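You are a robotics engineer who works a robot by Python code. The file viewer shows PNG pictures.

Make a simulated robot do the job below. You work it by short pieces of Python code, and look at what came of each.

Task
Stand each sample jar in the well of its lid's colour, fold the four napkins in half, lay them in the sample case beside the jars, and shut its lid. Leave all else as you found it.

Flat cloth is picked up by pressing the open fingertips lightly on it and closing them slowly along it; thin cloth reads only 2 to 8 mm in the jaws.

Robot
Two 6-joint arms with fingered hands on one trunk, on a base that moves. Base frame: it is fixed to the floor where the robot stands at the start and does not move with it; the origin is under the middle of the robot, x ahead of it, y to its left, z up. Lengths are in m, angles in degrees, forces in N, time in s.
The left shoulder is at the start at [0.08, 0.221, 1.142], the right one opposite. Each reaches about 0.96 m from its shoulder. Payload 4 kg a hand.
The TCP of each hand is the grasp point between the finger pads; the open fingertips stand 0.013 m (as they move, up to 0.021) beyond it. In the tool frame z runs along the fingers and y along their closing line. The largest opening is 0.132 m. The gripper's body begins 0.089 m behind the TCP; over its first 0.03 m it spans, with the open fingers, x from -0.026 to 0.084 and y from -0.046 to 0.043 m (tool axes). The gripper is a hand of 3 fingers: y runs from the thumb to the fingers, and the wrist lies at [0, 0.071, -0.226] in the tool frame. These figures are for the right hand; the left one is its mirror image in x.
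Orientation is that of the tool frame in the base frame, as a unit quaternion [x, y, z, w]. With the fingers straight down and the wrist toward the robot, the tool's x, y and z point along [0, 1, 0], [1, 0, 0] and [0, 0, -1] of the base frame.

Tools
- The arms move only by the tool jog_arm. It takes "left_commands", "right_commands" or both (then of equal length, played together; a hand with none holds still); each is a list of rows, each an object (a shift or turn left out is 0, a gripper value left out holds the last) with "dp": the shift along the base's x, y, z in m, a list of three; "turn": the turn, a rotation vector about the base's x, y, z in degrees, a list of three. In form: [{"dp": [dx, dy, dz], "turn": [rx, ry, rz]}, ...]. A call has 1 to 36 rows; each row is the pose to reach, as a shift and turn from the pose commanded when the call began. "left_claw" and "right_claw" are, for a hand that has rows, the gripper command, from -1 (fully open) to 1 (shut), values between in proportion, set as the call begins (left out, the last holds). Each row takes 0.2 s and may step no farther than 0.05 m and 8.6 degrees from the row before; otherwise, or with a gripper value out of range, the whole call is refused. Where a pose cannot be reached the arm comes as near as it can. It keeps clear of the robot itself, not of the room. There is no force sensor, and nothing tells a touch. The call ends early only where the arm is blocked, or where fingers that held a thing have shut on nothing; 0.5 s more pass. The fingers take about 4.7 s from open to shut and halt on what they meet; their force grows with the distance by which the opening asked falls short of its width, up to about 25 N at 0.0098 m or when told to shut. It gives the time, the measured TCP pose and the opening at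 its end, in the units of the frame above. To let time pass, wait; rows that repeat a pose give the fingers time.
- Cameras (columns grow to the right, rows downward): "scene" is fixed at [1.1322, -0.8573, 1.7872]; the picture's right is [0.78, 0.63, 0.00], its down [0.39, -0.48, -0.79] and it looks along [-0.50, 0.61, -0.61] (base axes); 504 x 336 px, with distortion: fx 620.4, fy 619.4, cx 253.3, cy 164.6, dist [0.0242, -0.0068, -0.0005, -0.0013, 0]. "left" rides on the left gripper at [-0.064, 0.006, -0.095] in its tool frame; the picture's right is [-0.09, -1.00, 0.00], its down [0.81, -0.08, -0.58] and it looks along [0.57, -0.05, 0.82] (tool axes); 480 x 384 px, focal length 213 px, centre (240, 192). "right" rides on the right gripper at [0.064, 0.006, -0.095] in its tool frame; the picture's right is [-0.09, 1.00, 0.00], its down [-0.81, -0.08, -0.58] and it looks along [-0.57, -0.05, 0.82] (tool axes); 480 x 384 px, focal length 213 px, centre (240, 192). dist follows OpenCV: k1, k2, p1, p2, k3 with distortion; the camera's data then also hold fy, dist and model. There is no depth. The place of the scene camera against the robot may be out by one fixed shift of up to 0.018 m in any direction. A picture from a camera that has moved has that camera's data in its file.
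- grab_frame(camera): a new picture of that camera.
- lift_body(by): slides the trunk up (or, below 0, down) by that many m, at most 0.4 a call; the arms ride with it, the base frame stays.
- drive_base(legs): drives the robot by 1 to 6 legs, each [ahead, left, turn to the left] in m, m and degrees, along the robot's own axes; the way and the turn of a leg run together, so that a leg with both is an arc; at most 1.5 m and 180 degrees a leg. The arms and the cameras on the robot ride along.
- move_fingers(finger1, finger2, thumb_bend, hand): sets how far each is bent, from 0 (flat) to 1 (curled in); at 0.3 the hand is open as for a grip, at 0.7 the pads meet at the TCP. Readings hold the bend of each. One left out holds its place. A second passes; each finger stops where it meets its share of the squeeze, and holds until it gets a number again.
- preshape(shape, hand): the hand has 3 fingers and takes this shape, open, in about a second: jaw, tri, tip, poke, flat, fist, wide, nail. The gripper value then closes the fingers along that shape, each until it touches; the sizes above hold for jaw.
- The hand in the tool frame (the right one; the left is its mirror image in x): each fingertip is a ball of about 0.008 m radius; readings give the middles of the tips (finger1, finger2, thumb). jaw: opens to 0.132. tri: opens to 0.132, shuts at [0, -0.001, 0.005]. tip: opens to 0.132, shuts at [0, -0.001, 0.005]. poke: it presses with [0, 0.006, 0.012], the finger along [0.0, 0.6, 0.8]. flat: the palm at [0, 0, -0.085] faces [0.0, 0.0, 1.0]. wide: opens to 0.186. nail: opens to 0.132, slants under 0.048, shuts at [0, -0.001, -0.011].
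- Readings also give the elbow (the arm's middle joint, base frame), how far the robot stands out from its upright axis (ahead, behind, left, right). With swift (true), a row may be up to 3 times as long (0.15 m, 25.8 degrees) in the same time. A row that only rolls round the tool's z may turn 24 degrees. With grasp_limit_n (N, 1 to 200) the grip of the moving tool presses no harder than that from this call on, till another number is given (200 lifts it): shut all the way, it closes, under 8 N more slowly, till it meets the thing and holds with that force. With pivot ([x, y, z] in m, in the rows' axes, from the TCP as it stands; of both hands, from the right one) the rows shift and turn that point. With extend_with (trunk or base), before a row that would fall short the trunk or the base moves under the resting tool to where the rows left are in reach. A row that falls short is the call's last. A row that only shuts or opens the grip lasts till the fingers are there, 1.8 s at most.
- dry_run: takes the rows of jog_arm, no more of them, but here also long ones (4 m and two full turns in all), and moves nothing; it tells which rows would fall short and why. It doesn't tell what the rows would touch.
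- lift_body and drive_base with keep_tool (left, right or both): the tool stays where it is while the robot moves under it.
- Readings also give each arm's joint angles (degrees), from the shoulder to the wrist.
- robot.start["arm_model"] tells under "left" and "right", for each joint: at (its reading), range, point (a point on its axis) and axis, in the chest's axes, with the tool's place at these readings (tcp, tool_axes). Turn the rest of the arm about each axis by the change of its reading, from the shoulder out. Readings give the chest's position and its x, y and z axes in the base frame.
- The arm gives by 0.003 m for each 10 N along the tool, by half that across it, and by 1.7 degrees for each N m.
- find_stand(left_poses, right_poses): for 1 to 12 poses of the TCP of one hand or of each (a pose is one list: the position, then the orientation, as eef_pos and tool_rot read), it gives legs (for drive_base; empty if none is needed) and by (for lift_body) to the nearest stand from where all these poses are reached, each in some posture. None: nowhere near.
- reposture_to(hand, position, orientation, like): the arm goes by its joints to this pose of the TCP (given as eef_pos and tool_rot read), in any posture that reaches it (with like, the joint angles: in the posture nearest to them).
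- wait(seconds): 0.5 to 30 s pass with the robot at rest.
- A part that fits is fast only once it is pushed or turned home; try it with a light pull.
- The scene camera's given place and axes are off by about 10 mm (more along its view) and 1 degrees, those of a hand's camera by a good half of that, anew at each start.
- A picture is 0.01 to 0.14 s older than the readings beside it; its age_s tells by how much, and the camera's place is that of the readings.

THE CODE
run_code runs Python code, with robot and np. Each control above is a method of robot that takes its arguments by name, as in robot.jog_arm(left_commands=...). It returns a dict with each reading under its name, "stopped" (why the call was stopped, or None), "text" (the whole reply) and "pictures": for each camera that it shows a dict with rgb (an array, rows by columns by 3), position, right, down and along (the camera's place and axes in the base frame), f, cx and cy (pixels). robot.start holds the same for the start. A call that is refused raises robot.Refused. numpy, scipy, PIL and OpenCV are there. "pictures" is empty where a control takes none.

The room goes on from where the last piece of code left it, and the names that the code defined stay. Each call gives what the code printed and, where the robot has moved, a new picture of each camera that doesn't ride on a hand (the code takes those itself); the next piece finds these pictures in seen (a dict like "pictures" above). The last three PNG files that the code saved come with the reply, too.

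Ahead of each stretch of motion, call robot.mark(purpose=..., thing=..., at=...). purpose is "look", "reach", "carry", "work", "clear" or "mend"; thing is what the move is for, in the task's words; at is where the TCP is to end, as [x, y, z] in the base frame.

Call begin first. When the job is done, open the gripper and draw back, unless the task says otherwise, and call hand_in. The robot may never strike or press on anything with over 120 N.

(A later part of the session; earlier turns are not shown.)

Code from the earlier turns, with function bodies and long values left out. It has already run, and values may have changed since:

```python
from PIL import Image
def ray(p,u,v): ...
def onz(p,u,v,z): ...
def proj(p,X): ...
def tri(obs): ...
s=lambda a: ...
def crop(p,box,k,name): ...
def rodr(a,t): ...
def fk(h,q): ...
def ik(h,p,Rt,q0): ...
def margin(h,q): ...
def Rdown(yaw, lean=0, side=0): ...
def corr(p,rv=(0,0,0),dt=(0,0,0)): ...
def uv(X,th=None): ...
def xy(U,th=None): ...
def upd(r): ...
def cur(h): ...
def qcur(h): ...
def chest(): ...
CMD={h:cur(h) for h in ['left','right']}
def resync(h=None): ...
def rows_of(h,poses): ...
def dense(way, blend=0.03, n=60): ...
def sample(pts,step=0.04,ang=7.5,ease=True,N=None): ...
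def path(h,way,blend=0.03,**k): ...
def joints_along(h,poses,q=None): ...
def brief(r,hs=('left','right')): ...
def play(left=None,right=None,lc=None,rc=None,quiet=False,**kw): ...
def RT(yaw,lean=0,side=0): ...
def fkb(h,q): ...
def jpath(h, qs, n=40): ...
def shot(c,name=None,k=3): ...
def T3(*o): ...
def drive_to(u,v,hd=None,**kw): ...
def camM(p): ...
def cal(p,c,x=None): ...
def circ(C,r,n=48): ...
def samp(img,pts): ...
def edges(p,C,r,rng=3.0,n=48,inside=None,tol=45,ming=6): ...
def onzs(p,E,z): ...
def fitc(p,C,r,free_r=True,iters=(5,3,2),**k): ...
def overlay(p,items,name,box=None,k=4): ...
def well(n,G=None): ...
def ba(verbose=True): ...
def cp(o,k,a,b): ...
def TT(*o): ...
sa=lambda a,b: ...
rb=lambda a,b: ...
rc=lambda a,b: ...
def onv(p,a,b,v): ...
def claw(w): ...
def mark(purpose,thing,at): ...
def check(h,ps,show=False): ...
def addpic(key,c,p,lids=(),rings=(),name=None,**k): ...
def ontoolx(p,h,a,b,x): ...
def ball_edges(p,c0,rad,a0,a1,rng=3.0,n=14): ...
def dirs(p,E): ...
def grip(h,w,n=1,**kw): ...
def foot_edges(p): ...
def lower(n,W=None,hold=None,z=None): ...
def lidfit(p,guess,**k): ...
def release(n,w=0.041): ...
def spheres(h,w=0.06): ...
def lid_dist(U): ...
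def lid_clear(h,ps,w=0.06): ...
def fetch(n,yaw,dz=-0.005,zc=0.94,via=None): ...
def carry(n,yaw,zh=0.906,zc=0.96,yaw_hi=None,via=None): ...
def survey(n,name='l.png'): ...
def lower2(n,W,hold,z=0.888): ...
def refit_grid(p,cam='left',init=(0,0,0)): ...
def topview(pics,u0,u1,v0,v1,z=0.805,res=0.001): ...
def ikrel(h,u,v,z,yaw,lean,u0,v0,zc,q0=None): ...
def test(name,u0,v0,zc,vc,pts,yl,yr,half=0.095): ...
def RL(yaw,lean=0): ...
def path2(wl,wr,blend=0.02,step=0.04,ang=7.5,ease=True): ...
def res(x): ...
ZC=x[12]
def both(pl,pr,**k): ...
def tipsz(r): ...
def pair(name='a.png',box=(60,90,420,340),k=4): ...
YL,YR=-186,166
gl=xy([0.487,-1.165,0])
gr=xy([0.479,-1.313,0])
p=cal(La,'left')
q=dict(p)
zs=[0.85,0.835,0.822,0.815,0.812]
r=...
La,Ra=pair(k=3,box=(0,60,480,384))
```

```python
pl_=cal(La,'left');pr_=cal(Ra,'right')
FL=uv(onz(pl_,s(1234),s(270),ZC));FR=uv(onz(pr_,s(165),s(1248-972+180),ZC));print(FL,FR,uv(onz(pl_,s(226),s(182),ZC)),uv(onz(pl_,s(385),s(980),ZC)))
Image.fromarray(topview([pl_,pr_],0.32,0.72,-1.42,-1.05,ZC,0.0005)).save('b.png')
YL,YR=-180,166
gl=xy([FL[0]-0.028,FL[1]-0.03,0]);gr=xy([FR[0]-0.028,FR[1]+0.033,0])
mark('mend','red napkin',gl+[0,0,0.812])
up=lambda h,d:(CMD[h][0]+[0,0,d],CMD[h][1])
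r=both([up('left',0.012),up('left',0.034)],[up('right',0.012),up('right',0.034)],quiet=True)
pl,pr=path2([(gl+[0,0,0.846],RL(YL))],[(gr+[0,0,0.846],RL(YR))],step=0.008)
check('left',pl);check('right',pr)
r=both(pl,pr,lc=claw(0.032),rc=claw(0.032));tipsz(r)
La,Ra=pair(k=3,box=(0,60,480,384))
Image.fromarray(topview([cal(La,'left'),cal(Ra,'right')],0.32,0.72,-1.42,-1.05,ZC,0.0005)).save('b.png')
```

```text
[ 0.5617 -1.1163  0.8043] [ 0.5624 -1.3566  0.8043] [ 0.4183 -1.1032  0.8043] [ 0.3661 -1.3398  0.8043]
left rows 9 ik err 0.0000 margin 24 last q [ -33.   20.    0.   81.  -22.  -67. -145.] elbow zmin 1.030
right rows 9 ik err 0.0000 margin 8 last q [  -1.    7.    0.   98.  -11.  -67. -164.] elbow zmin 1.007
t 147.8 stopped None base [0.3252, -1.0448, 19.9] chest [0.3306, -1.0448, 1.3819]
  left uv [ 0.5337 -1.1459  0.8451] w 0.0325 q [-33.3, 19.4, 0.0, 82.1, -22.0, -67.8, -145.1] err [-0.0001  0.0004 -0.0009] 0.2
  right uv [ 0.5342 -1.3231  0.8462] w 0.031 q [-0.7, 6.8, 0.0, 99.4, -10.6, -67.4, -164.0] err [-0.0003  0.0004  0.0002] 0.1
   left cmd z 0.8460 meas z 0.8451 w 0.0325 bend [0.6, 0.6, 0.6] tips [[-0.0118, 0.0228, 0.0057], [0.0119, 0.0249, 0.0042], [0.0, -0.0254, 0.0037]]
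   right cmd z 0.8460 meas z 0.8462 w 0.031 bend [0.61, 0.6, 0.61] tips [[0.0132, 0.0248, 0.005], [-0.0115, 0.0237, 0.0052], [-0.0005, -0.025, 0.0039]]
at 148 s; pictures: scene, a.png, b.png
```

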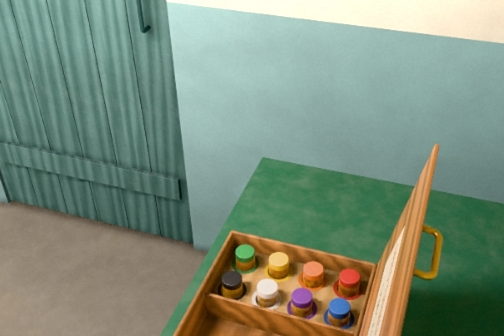

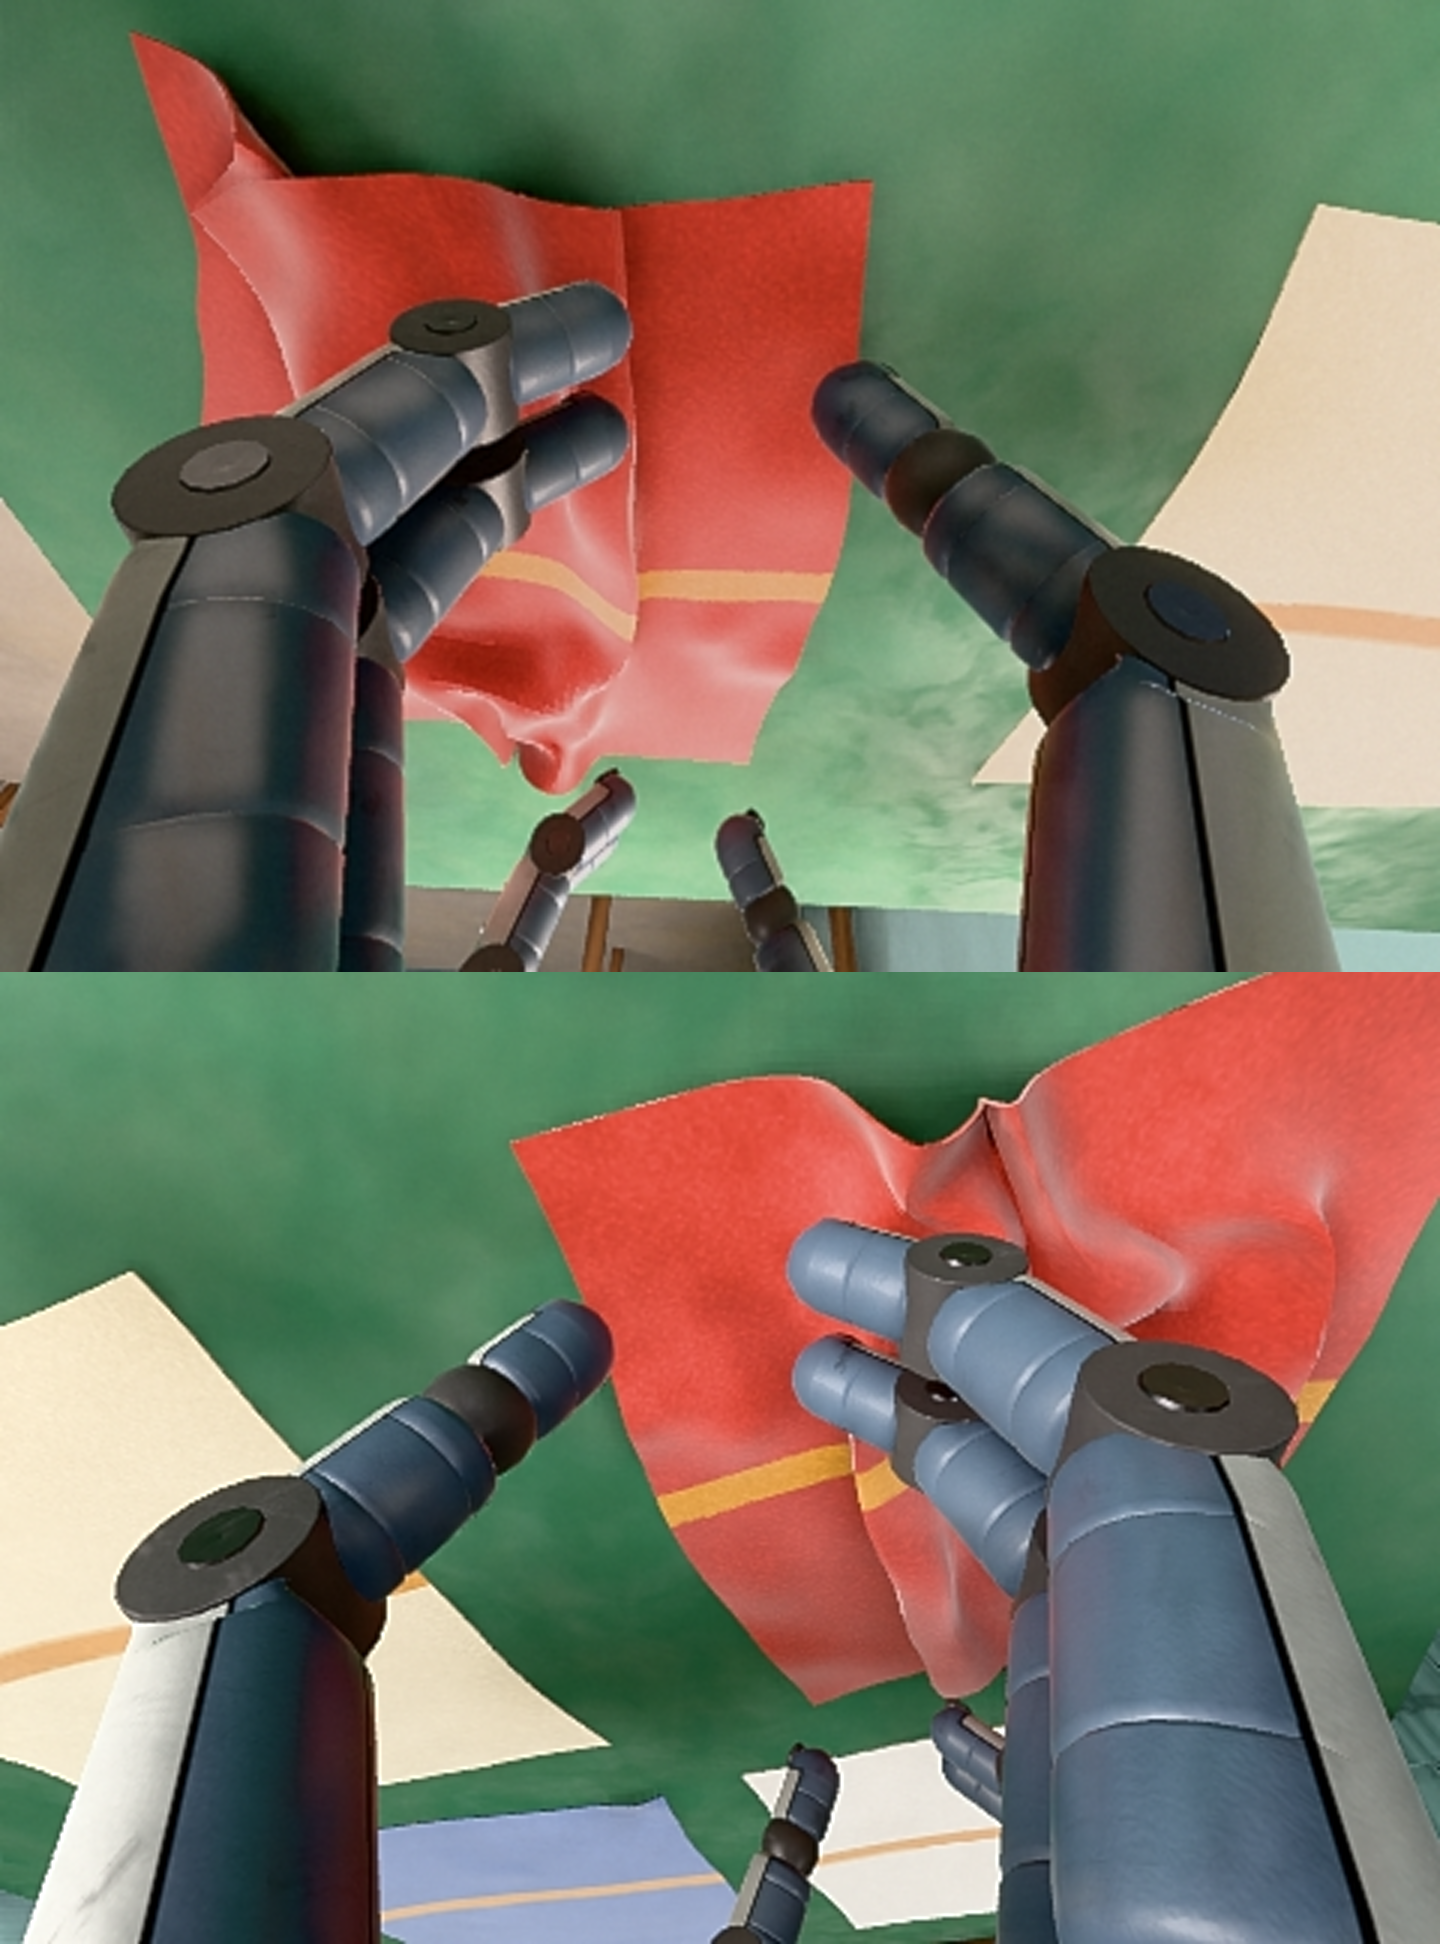

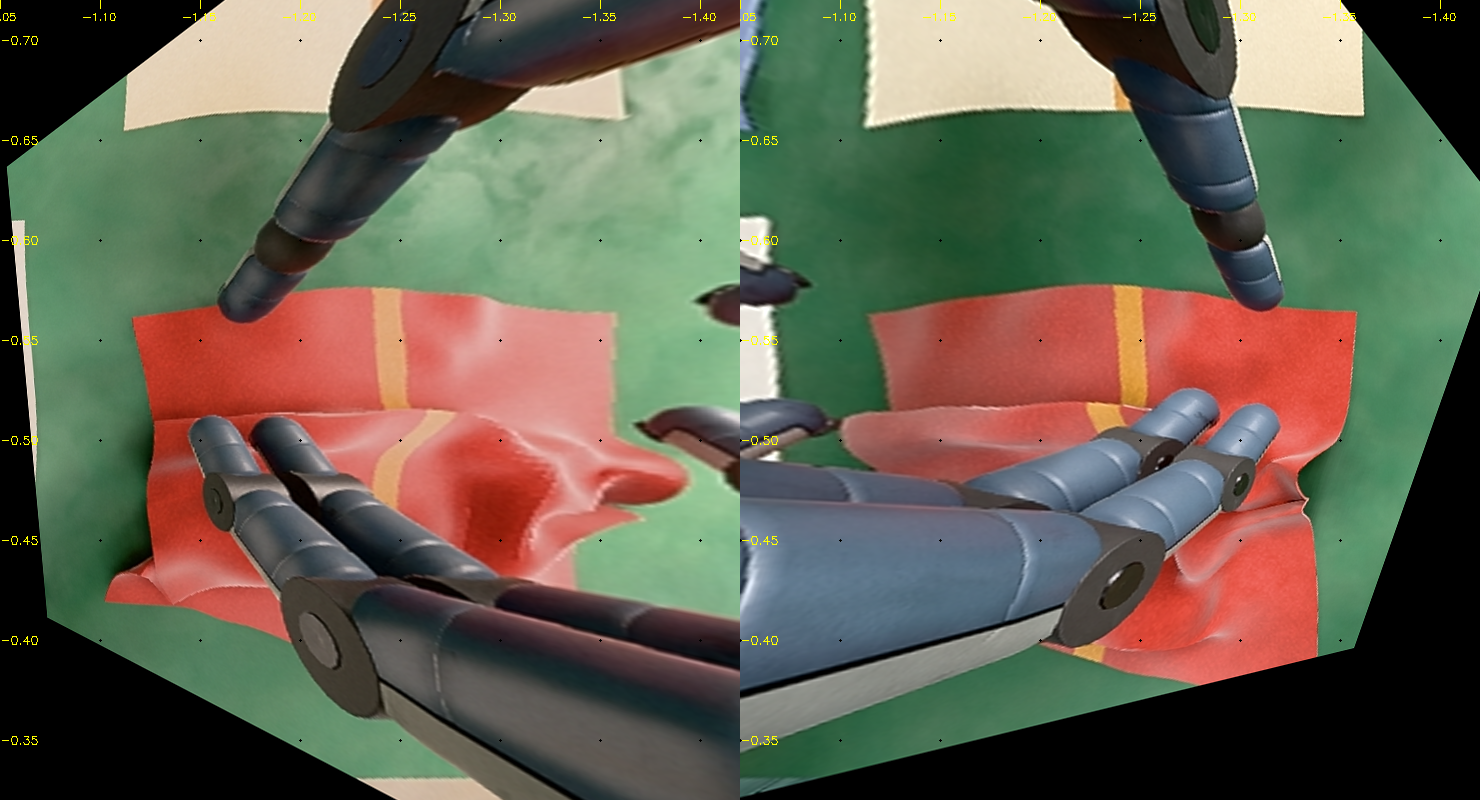

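```python
gl=xy([0.5430,-1.146,0]);gr=xy([0.538,-1.327,0])
zs=[0.836,0.825,0.817,0.813,0.8115]
r=both([(gl+[0,0,z],RL(YL)) for z in zs],[(gr+[0,0,z],RL(YR)) for z in zs]);tipsz(r)
Lb_,Rb_=pair('b.png',k=3,box=(100,90,380,260))
r=both([CMD['left']],[CMD['right']],lc=1,rc=1);tipsz(r)
La,Ra=pair(k=3,box=(0,60,480,384))
```

```text
t 149.0 stopped None base [0.3252, -1.0448, 19.9] chest [0.3285, -1.0449, 1.3822]
  left uv [ 0.5431 -1.1451  0.8145] w 0.0325 q [-32.6, 20.7, 0.0, 75.0, -22.7, -62.0, -143.4] err [-0.0002  0.0009  0.003 ] 0.1
  right uv [ 0.5376 -1.327   0.815 ] w 0.0316 q [-0.1, 6.9, 0.0, 93.8, -10.7, -61.9, -163.5] err [-0.0004 -0.0001  0.0035] 0.2
   left cmd z 0.8115 meas z 0.8145 w 0.0325 bend [0.61, 0.61, 0.6] tips [[-0.0118, 0.0228, 0.0057], [0.0119, 0.0249, 0.0042], [0.0002, -0.0256, 0.0037]]
   right cmd z 0.8115 meas z 0.8150 w 0.0316 bend [0.61, 0.61, 0.61] tips [[0.0108, 0.0232, 0.0053], [-0.0115, 0.0237, 0.0052], [-0.0005, -0.025, 0.0039]]
t 151.4 stopped None base [0.325, -1.0448, 19.9] chest [0.3285, -1.0451, 1.3819]
  left uv [ 0.5425 -1.1454  0.8128] w 0.0068 q [-32.6, 20.7, 0.0, 74.7, -22.6, -62.0, -143.3] err [-0.0007  0.0004  0.0013] 0.2
  right uv [ 0.5373 -1.3263  0.8131] w 0.005 q [-0.2, 7.0, 0.0, 93.5, -10.8, -61.9, -163.3] err [-0.0009  0.0004  0.0016] 0.3
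   left cmd z 0.8115 meas z 0.8128 w 0.0068 bend [0.66, 0.67, 0.72] tips [[-0.012, 0.0144, 0.0029], [0.012, 0.015, 0.0027], [-0.0003, 0.0034, -0.0003]]
   right cmd z 0.8115 meas z 0.8131 w 0.005 bend [0.66, 0.69, 0.73] tips [[0.0119, 0.0164, 0.003], [-0.0132, 0.0106, 0.0037], [0.0009, 0.008, -0.0022]]
at 151 s; pictures: scene, b.png, a.png
```

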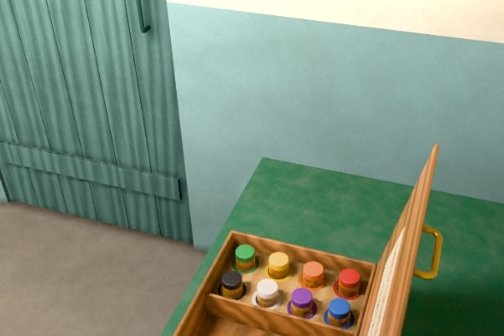

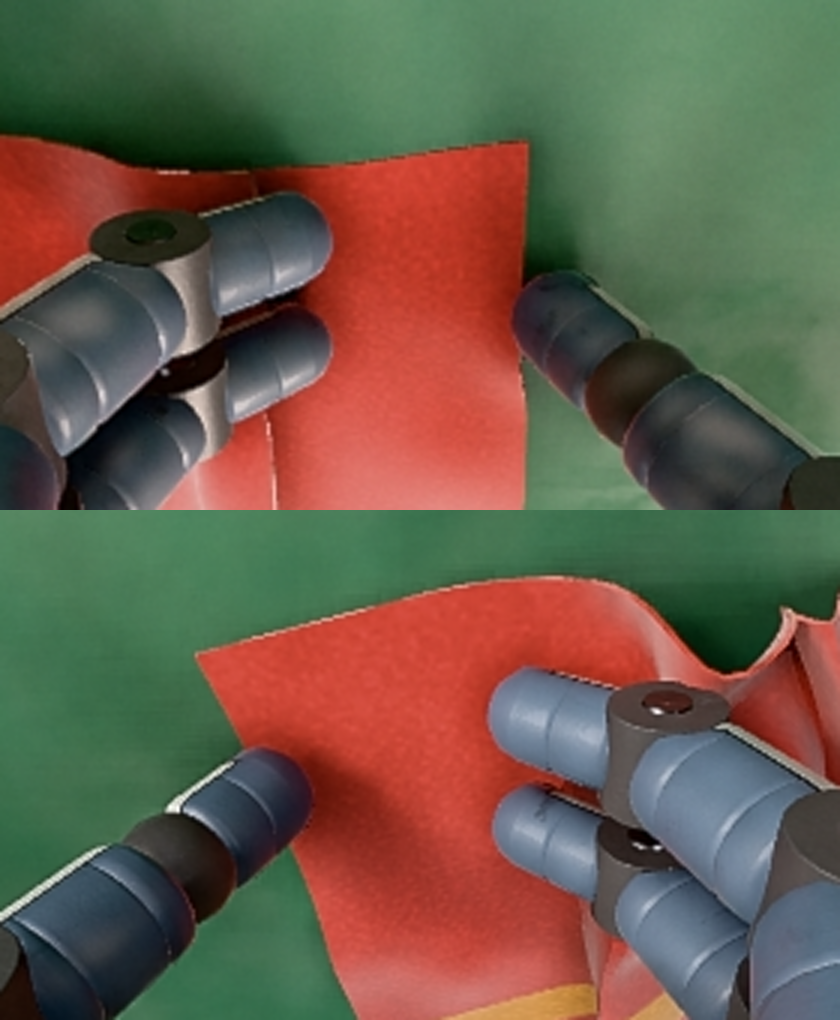

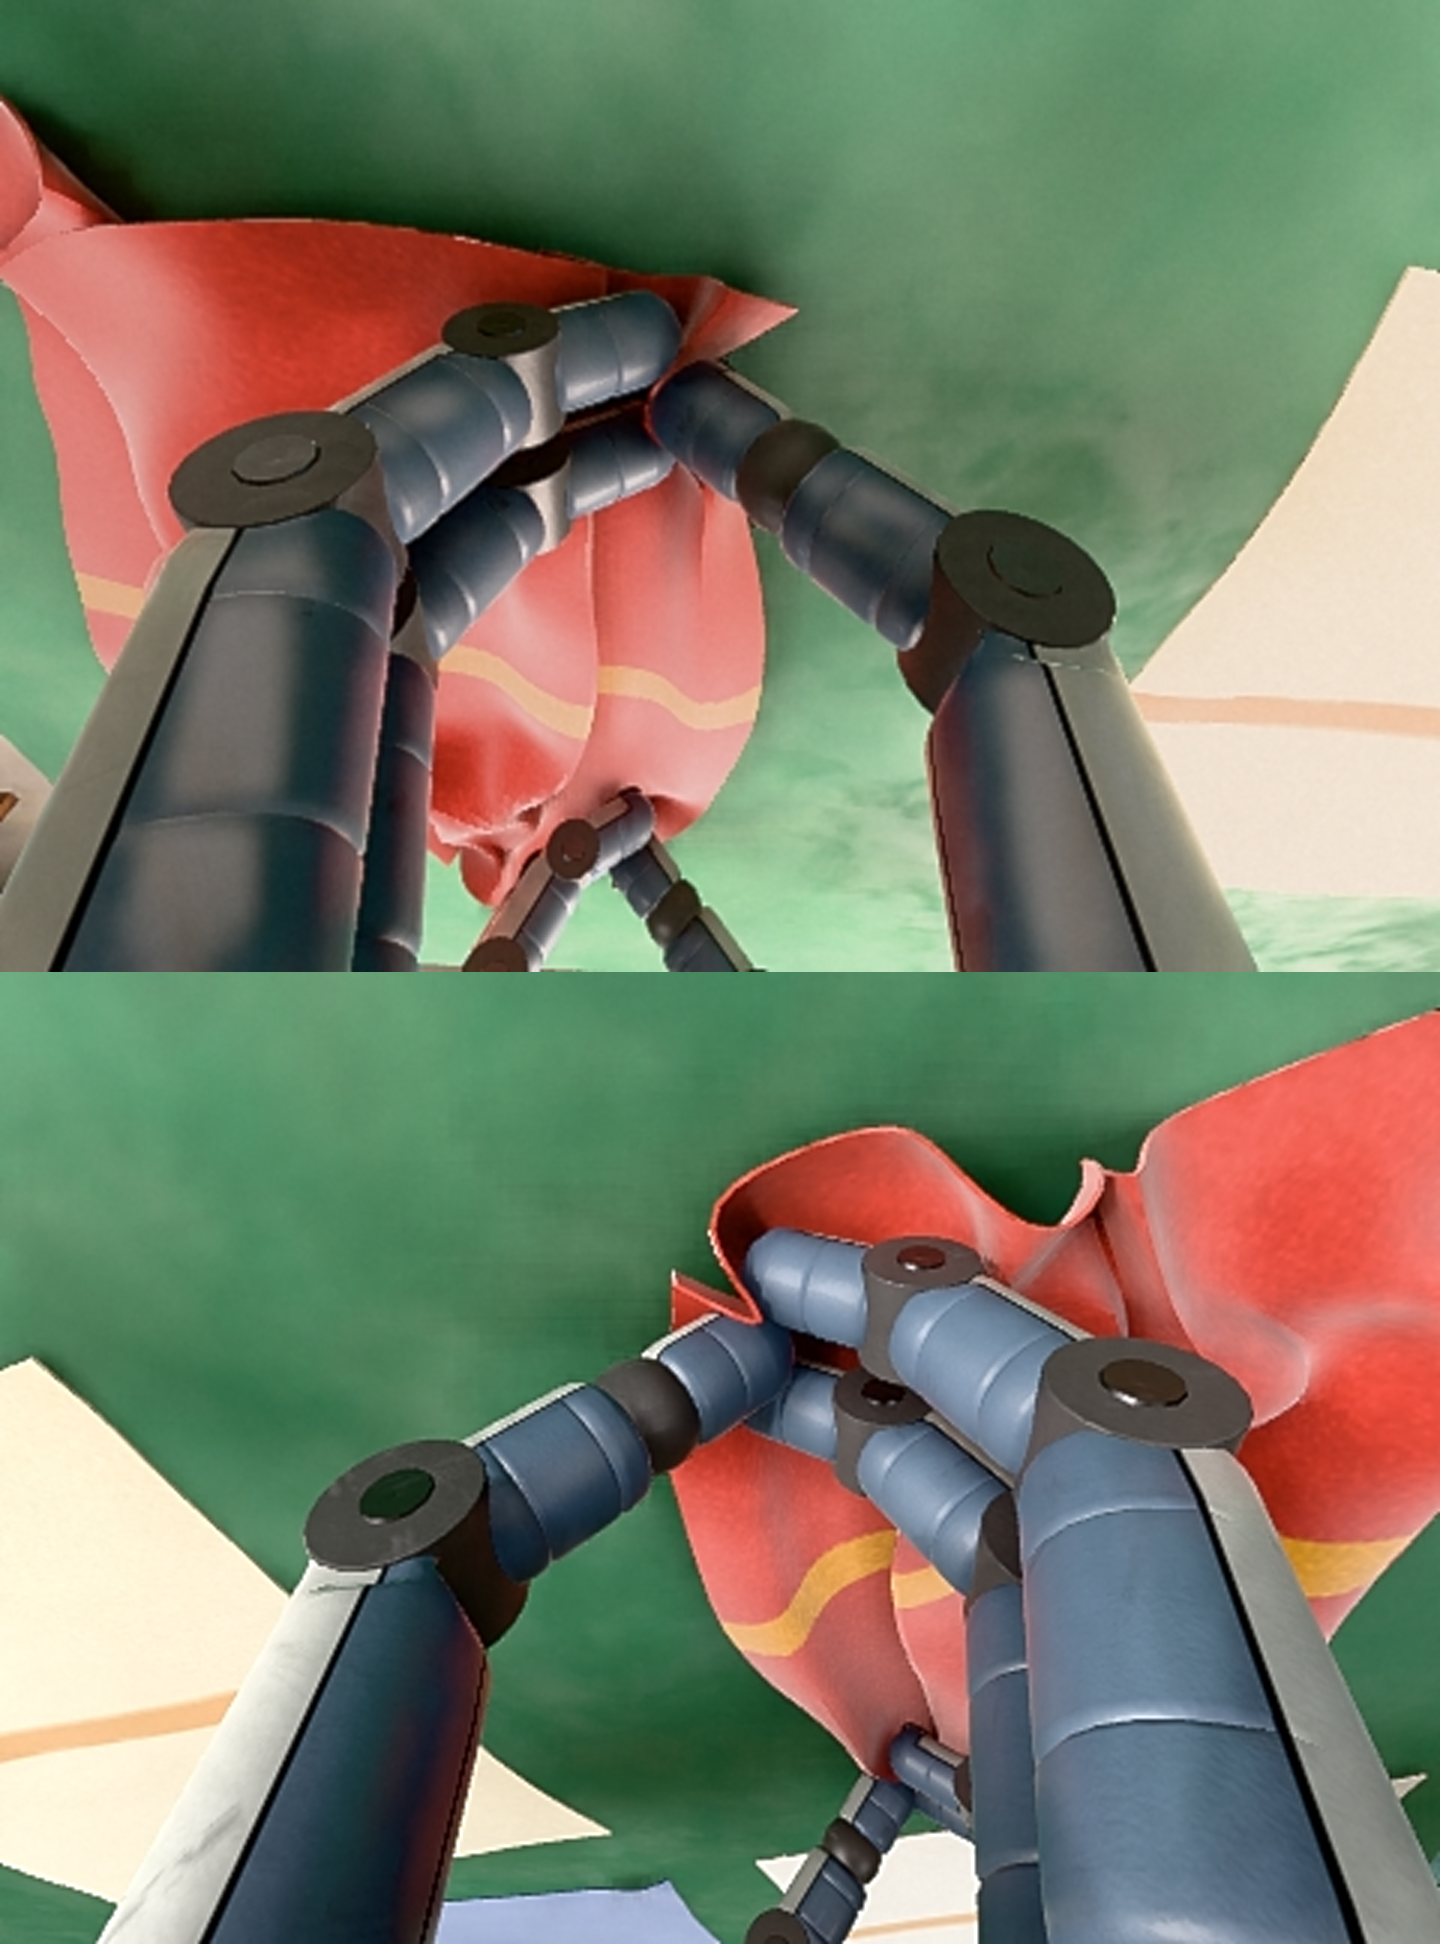

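```python
def uzpath(pts,vl,vr,dul=0,dur=0,yl=None,yr=None,step=0.025,blend=0.02):
    yl=YL if yl is None else yl;yr=YR if yr is None else yr
    g=lambda a,i:(a[i] if hasattr(a,'__len__') else a)
    wl=[(xy([u+dul,g(vl,i),z]),RL(g(yl,i),ln)) for i,(u,z,ln) in enumerate(pts)];wr=[(xy([u+dur,g(vr,i),z]),RL(g(yr,i),ln)) for i,(u,z,ln) in enumerate(pts)]
    pl,pr=path2(wl,wr,blend=blend,step=step,ang=6)
    e1,_=check('left',pl);e2,_=check('right',pr);assert max(e1,e2)<0.003
    return pl,pr
pl,pr=uzpath([(0.54,0.84,0),(0.48,0.97,8),(0.47,1.02,12)],-1.143,-1.33,yr=[166,164,162])
mark('mend','red napkin',pl[-1][0])
r=both(pl,pr);tipsz(r)
La,Ra=pair(k=3,box=(0,0,480,330))
```

```text
left rows 11 ik err 0.0000 margin 21 last q [ -41.   15.    0.  116.  -31.  -87. -151.] elbow zmin 1.029
right rows 11 ik err 0.0000 margin 7 last q [  -1.    2.    0.  133.  -13.  -85. -164.] elbow zmin 1.008
t 154.3 stopped None base [0.3252, -1.0448, 19.9] chest [0.33, -1.045, 1.3819]
  left uv [ 0.4708 -1.1426  1.0199] w 0.0056 q [-41.1, 14.7, 0.0, 116.6, -30.8, -87.3, -150.8] err [ 0.0006  0.0007 -0.0001] 0.1
  right uv [ 0.4704 -1.3299  1.02  ] w 0.0025 q [-0.8, 1.8, 0.0, 134.2, -12.4, -85.8, -164.5] err [0.0003 0.0002 0.    ] 0.2
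   left cmd z 1.0200 meas z 1.0199 w 0.0056 bend [0.67, 0.67, 0.72] tips [[-0.0122, 0.0148, 0.0038], [0.0122, 0.0138, 0.0037], [-0.0003, 0.0034, -0.0003]]
   right cmd z 1.0200 meas z 1.0200 w 0.0025 bend [0.67, 0.69, 0.71] tips [[0.0123, 0.0138, 0.0039], [-0.0132, 0.0106, 0.0037], [0.0002, 0.0067, -0.0008]]
at 155 s; pictures: scene, a.png
```

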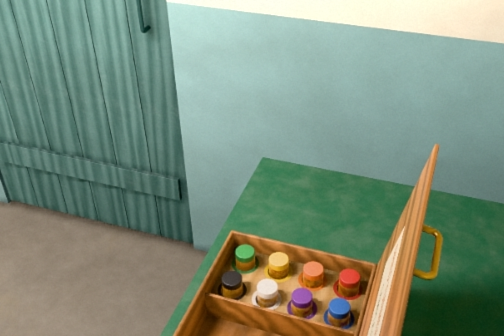

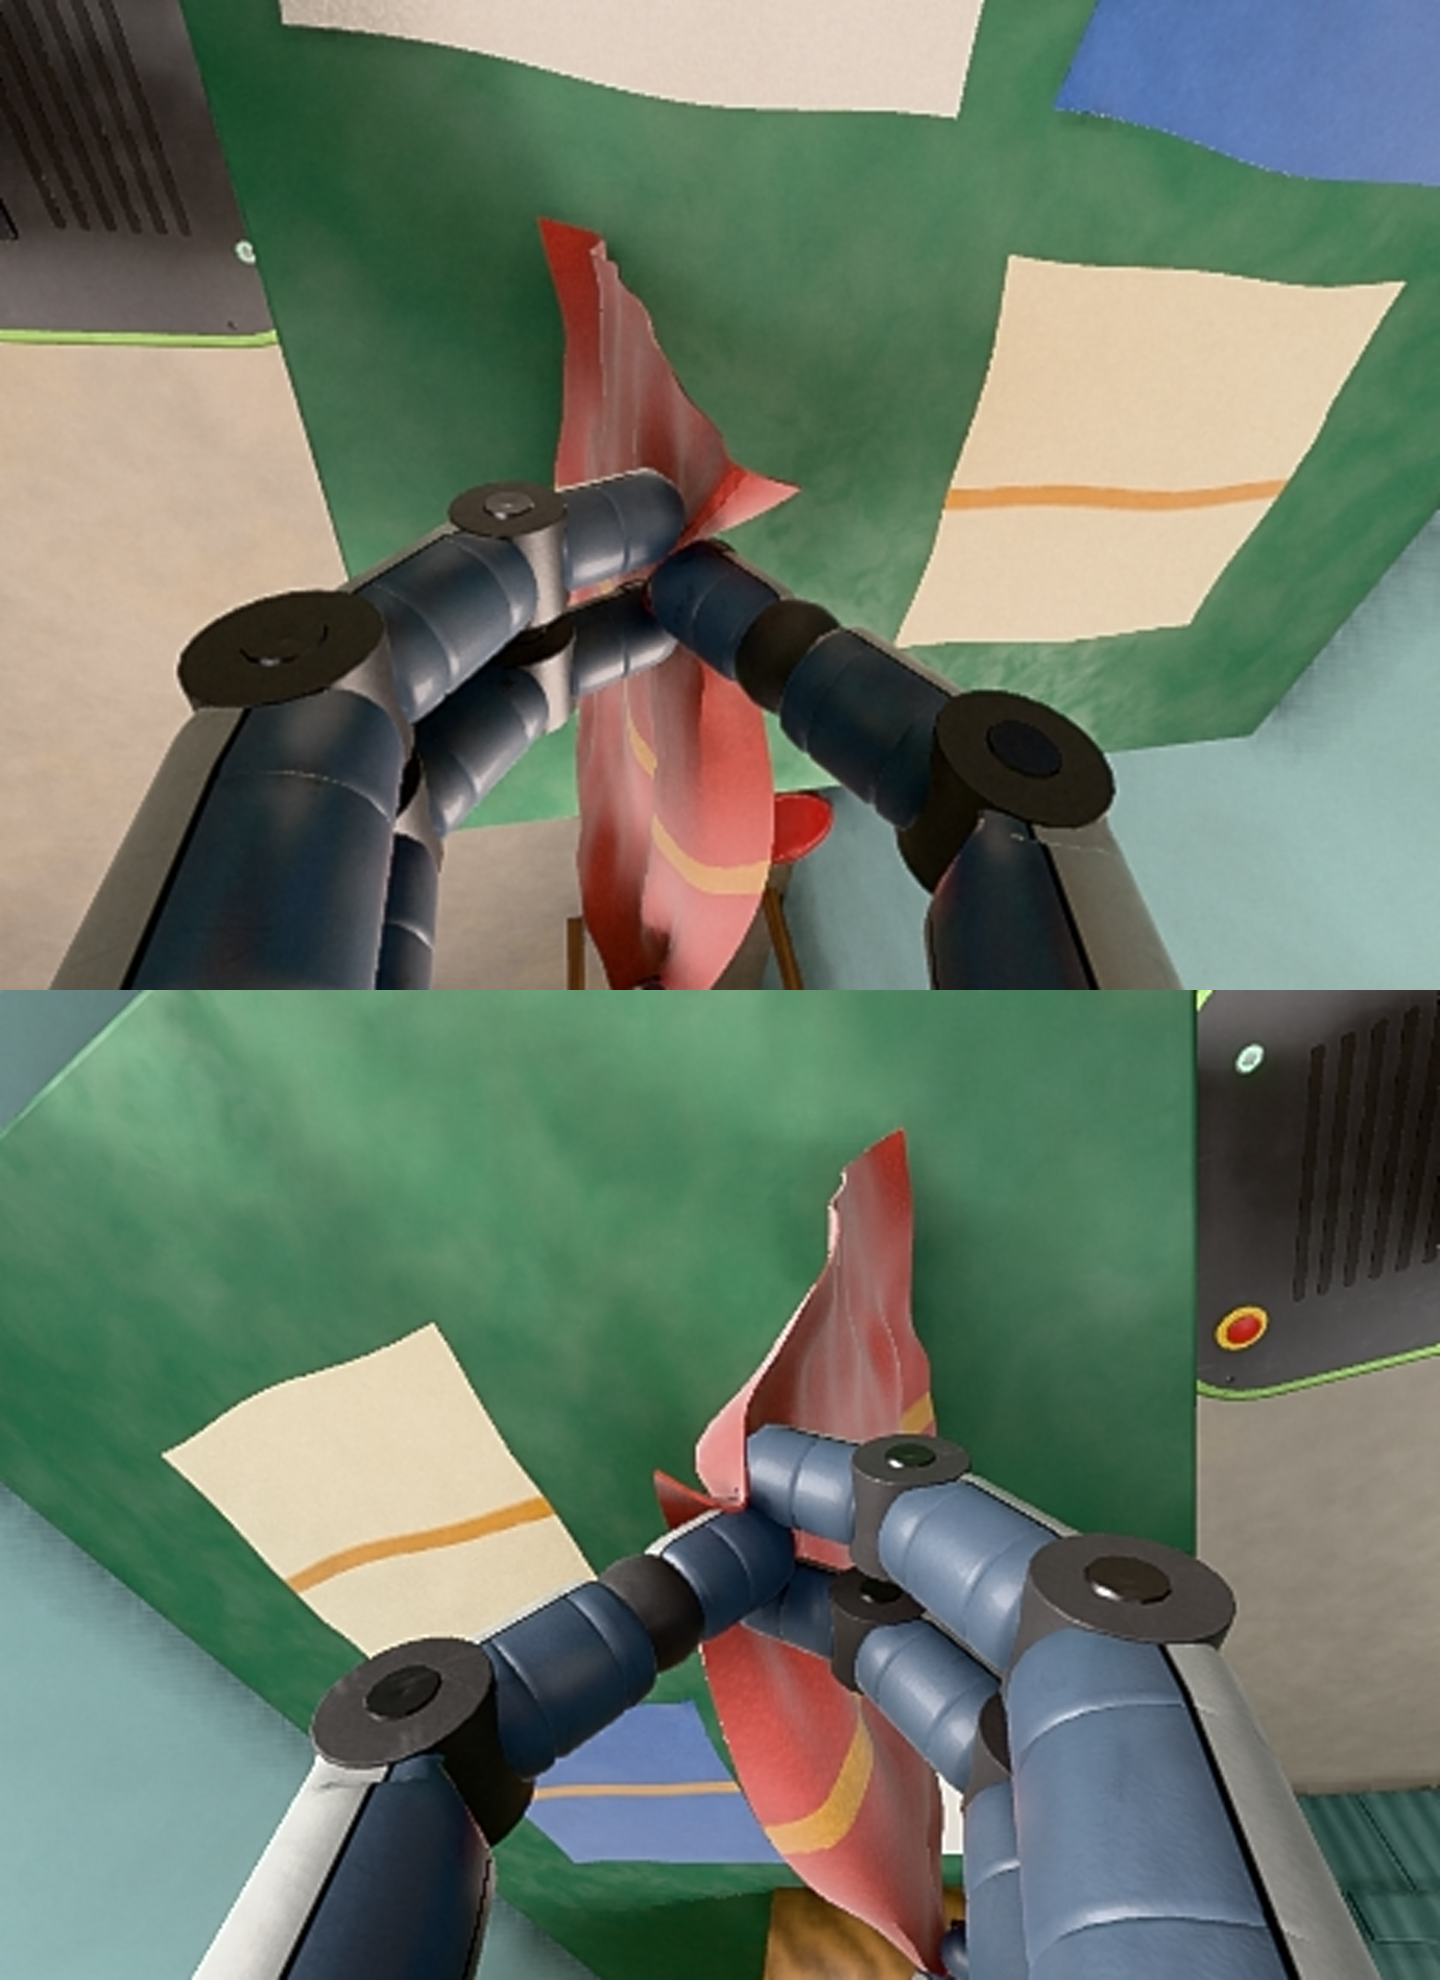

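```python
print(uv(onz(cal(La,'left'),s(539),s(217),ZC)),uv(onz(cal(Ra,'right'),s(903),s(140),ZC)))
pl,pr=uzpath([(0.50,1.012,10),(0.56,0.965,6),(0.615,0.905,4)],-1.143,-1.33,yr=163,step=0.02)
mark('work','red napkin',pl[-1][0])
r=both(pl,pr);tipsz(r)
La,Ra=pair(k=3,box=(0,0,480,330))
Image.fromarray(topview([cal(La,'left'),cal(Ra,'right')],0.32,0.72,-1.42,-1.05,ZC,0.0005)).save('b.png')
```

```text
[ 0.4357 -1.1112  0.8043] [ 0.4224 -1.3528  0.8043]
left rows 11 ik err 0.0000 margin 20 last q [ -29.   30.    0.   74.  -21.  -66. -149.] elbow zmin 1.033
right rows 11 ik err 0.0000 margin 7 last q [  -0.   19.    0.   92.  -12.  -69. -162.] elbow zmin 1.010
t 157.4 stopped None base [0.3252, -1.0448, 19.9] chest [0.3312, -1.0446, 1.3819]
  left uv [ 0.6154 -1.1428  0.9043] w 0.0056 q [-29.4, 29.3, 0.0, 75.7, -21.5, -66.0, -149.4] err [ 0.0003  0.0003 -0.0007] 0.2
  right uv [ 0.6156 -1.3299  0.9047] w 0.0025 q [-0.2, 18.4, 0.0, 92.8, -12.4, -68.7, -161.7] err [ 0.0005  0.0003 -0.0003] 0.2
   left cmd z 0.9050 meas z 0.9043 w 0.0056 bend [0.67, 0.67, 0.72] tips [[-0.0122, 0.0148, 0.0038], [0.0122, 0.0138, 0.0037], [-0.0003, 0.0034, -0.0003]]
   right cmd z 0.9050 meas z 0.9047 w 0.0025 bend [0.67, 0.69, 0.71] tips [[0.0123, 0.0138, 0.0039], [-0.0132, 0.0106, 0.0037], [0.0002, 0.0067, -0.0008]]
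at 157 s; pictures: scene, a.png, b.png
```

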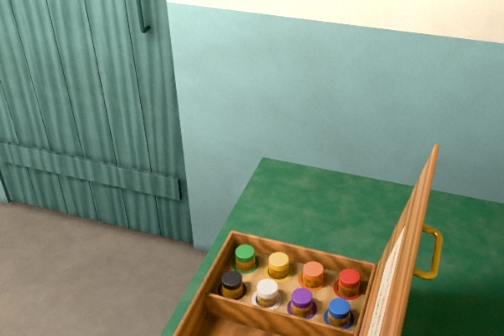

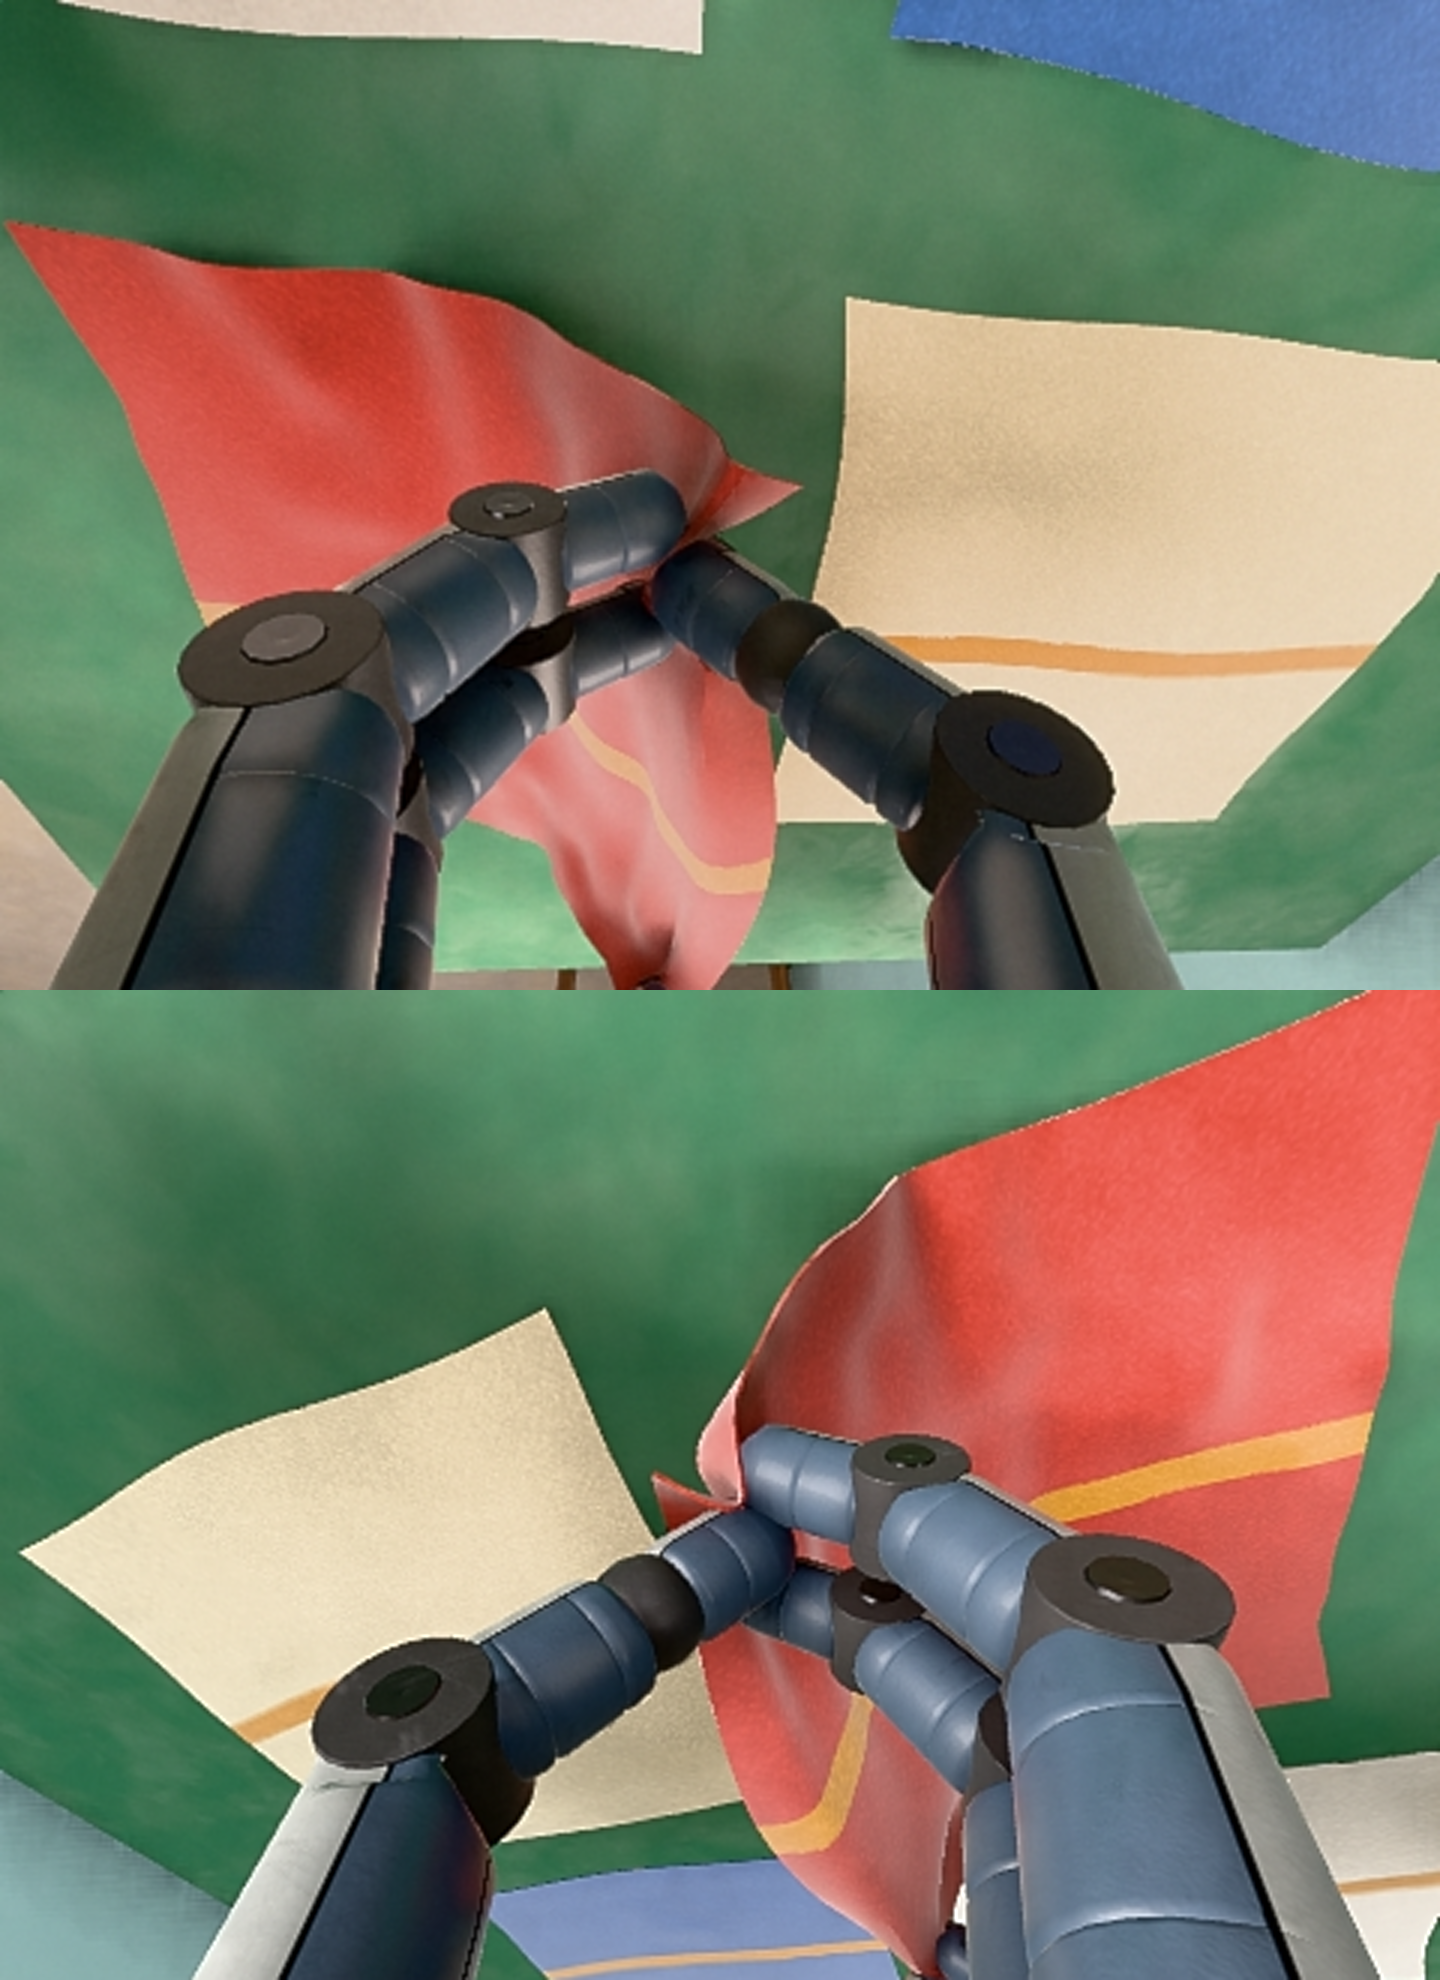

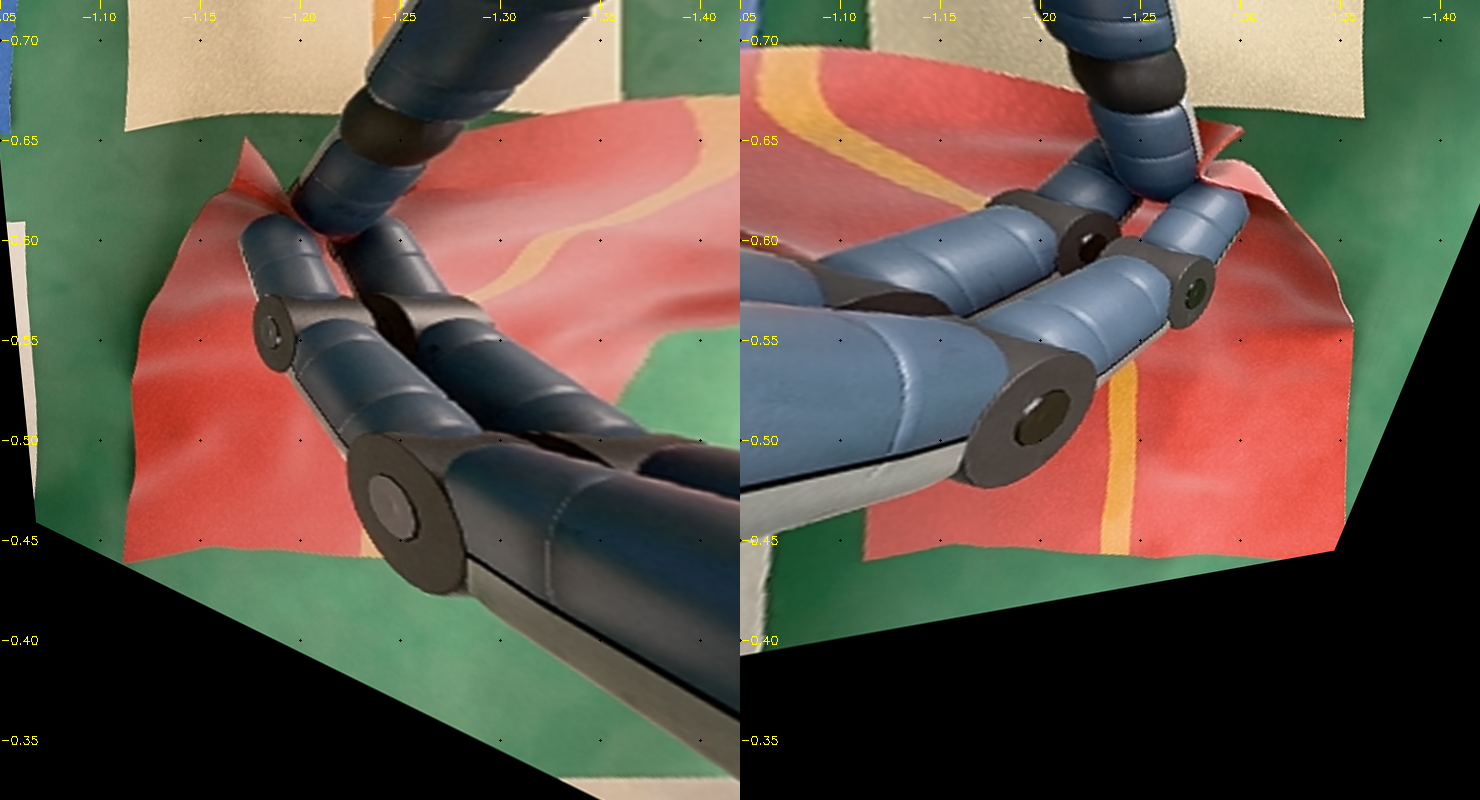

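```python
pl,pr=uzpath([(0.575,0.893,8),(0.525,0.878,18),(0.49,0.85,27),(0.476,0.831,30)],-1.141,-1.329,yr=163,step=0.018,blend=0.012)
mark('work','red napkin',pl[-1][0])
r=both(pl,pr)
Lb_,Rb_=pair('b.png',k=3,box=(0,0,480,330))
mark('clear','red napkin',xy([0.44,-1.141,0.87]))
r=both([CMD['left']],[CMD['right']],lc=claw(0.032),rc=claw(0.032));tipsz(r)
La,Ra=pair(k=3,box=(0,0,480,330))
```

```text
left rows 11 ik err 0.0000 margin 23 last q [ -46.   -1.    0.   95.  -60.  -50. -113.] elbow zmin 1.007
right rows 11 ik err 0.0000 margin 10 last q [  -1.  -18.    0.  111.  -28.  -27. -141.] elbow zmin 1.005
t 160.1 stopped None base [0.3252, -1.0448, 19.9] chest [0.3289, -1.0451, 1.3819]
  left uv [ 0.4767 -1.1399  0.8302] w 0.0053 q [-45.7, -1.0, 0.0, 94.8, -59.8, -50.3, -113.0] err [ 0.0003  0.0013 -0.0008] 0.3
  right uv [ 0.4768 -1.3286  0.831 ] w 0.0025 q [-0.9, -18.1, 0.0, 111.1, -27.7, -27.1, -141.1] err [0.0006 0.0007 0.    ] 0.2
t 161.1 stopped None base [0.3252, -1.0448, 19.9] chest [0.3289, -1.0451, 1.3819]
  left uv [ 0.4766 -1.1405  0.8304] w 0.0313 q [-45.8, -0.9, 0.0, 94.8, -59.8, -50.4, -113.1] err [ 0.0004  0.0007 -0.0006] 0.3
  right uv [ 0.4761 -1.3284  0.831 ] w 0.0316 q [-1.0, -18.2, 0.0, 111.2, -27.8, -27.2, -141.0] err [-0.0001  0.0006  0.    ] 0.3
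   left cmd z 0.8310 meas z 0.8304 w 0.0313 bend [0.6, 0.6, 0.61] tips [[-0.013, 0.0242, 0.005], [0.0119, 0.0243, 0.0051], [0.001, -0.0258, 0.0044]]
   right cmd z 0.8310 meas z 0.8310 w 0.0316 bend [0.61, 0.61, 0.6] tips [[0.0121, 0.0225, 0.0049], [-0.0114, 0.023, 0.0049], [-0.0005, -0.0248, 0.0039]]
at 161 s; pictures: scene, b.png, a.png
```

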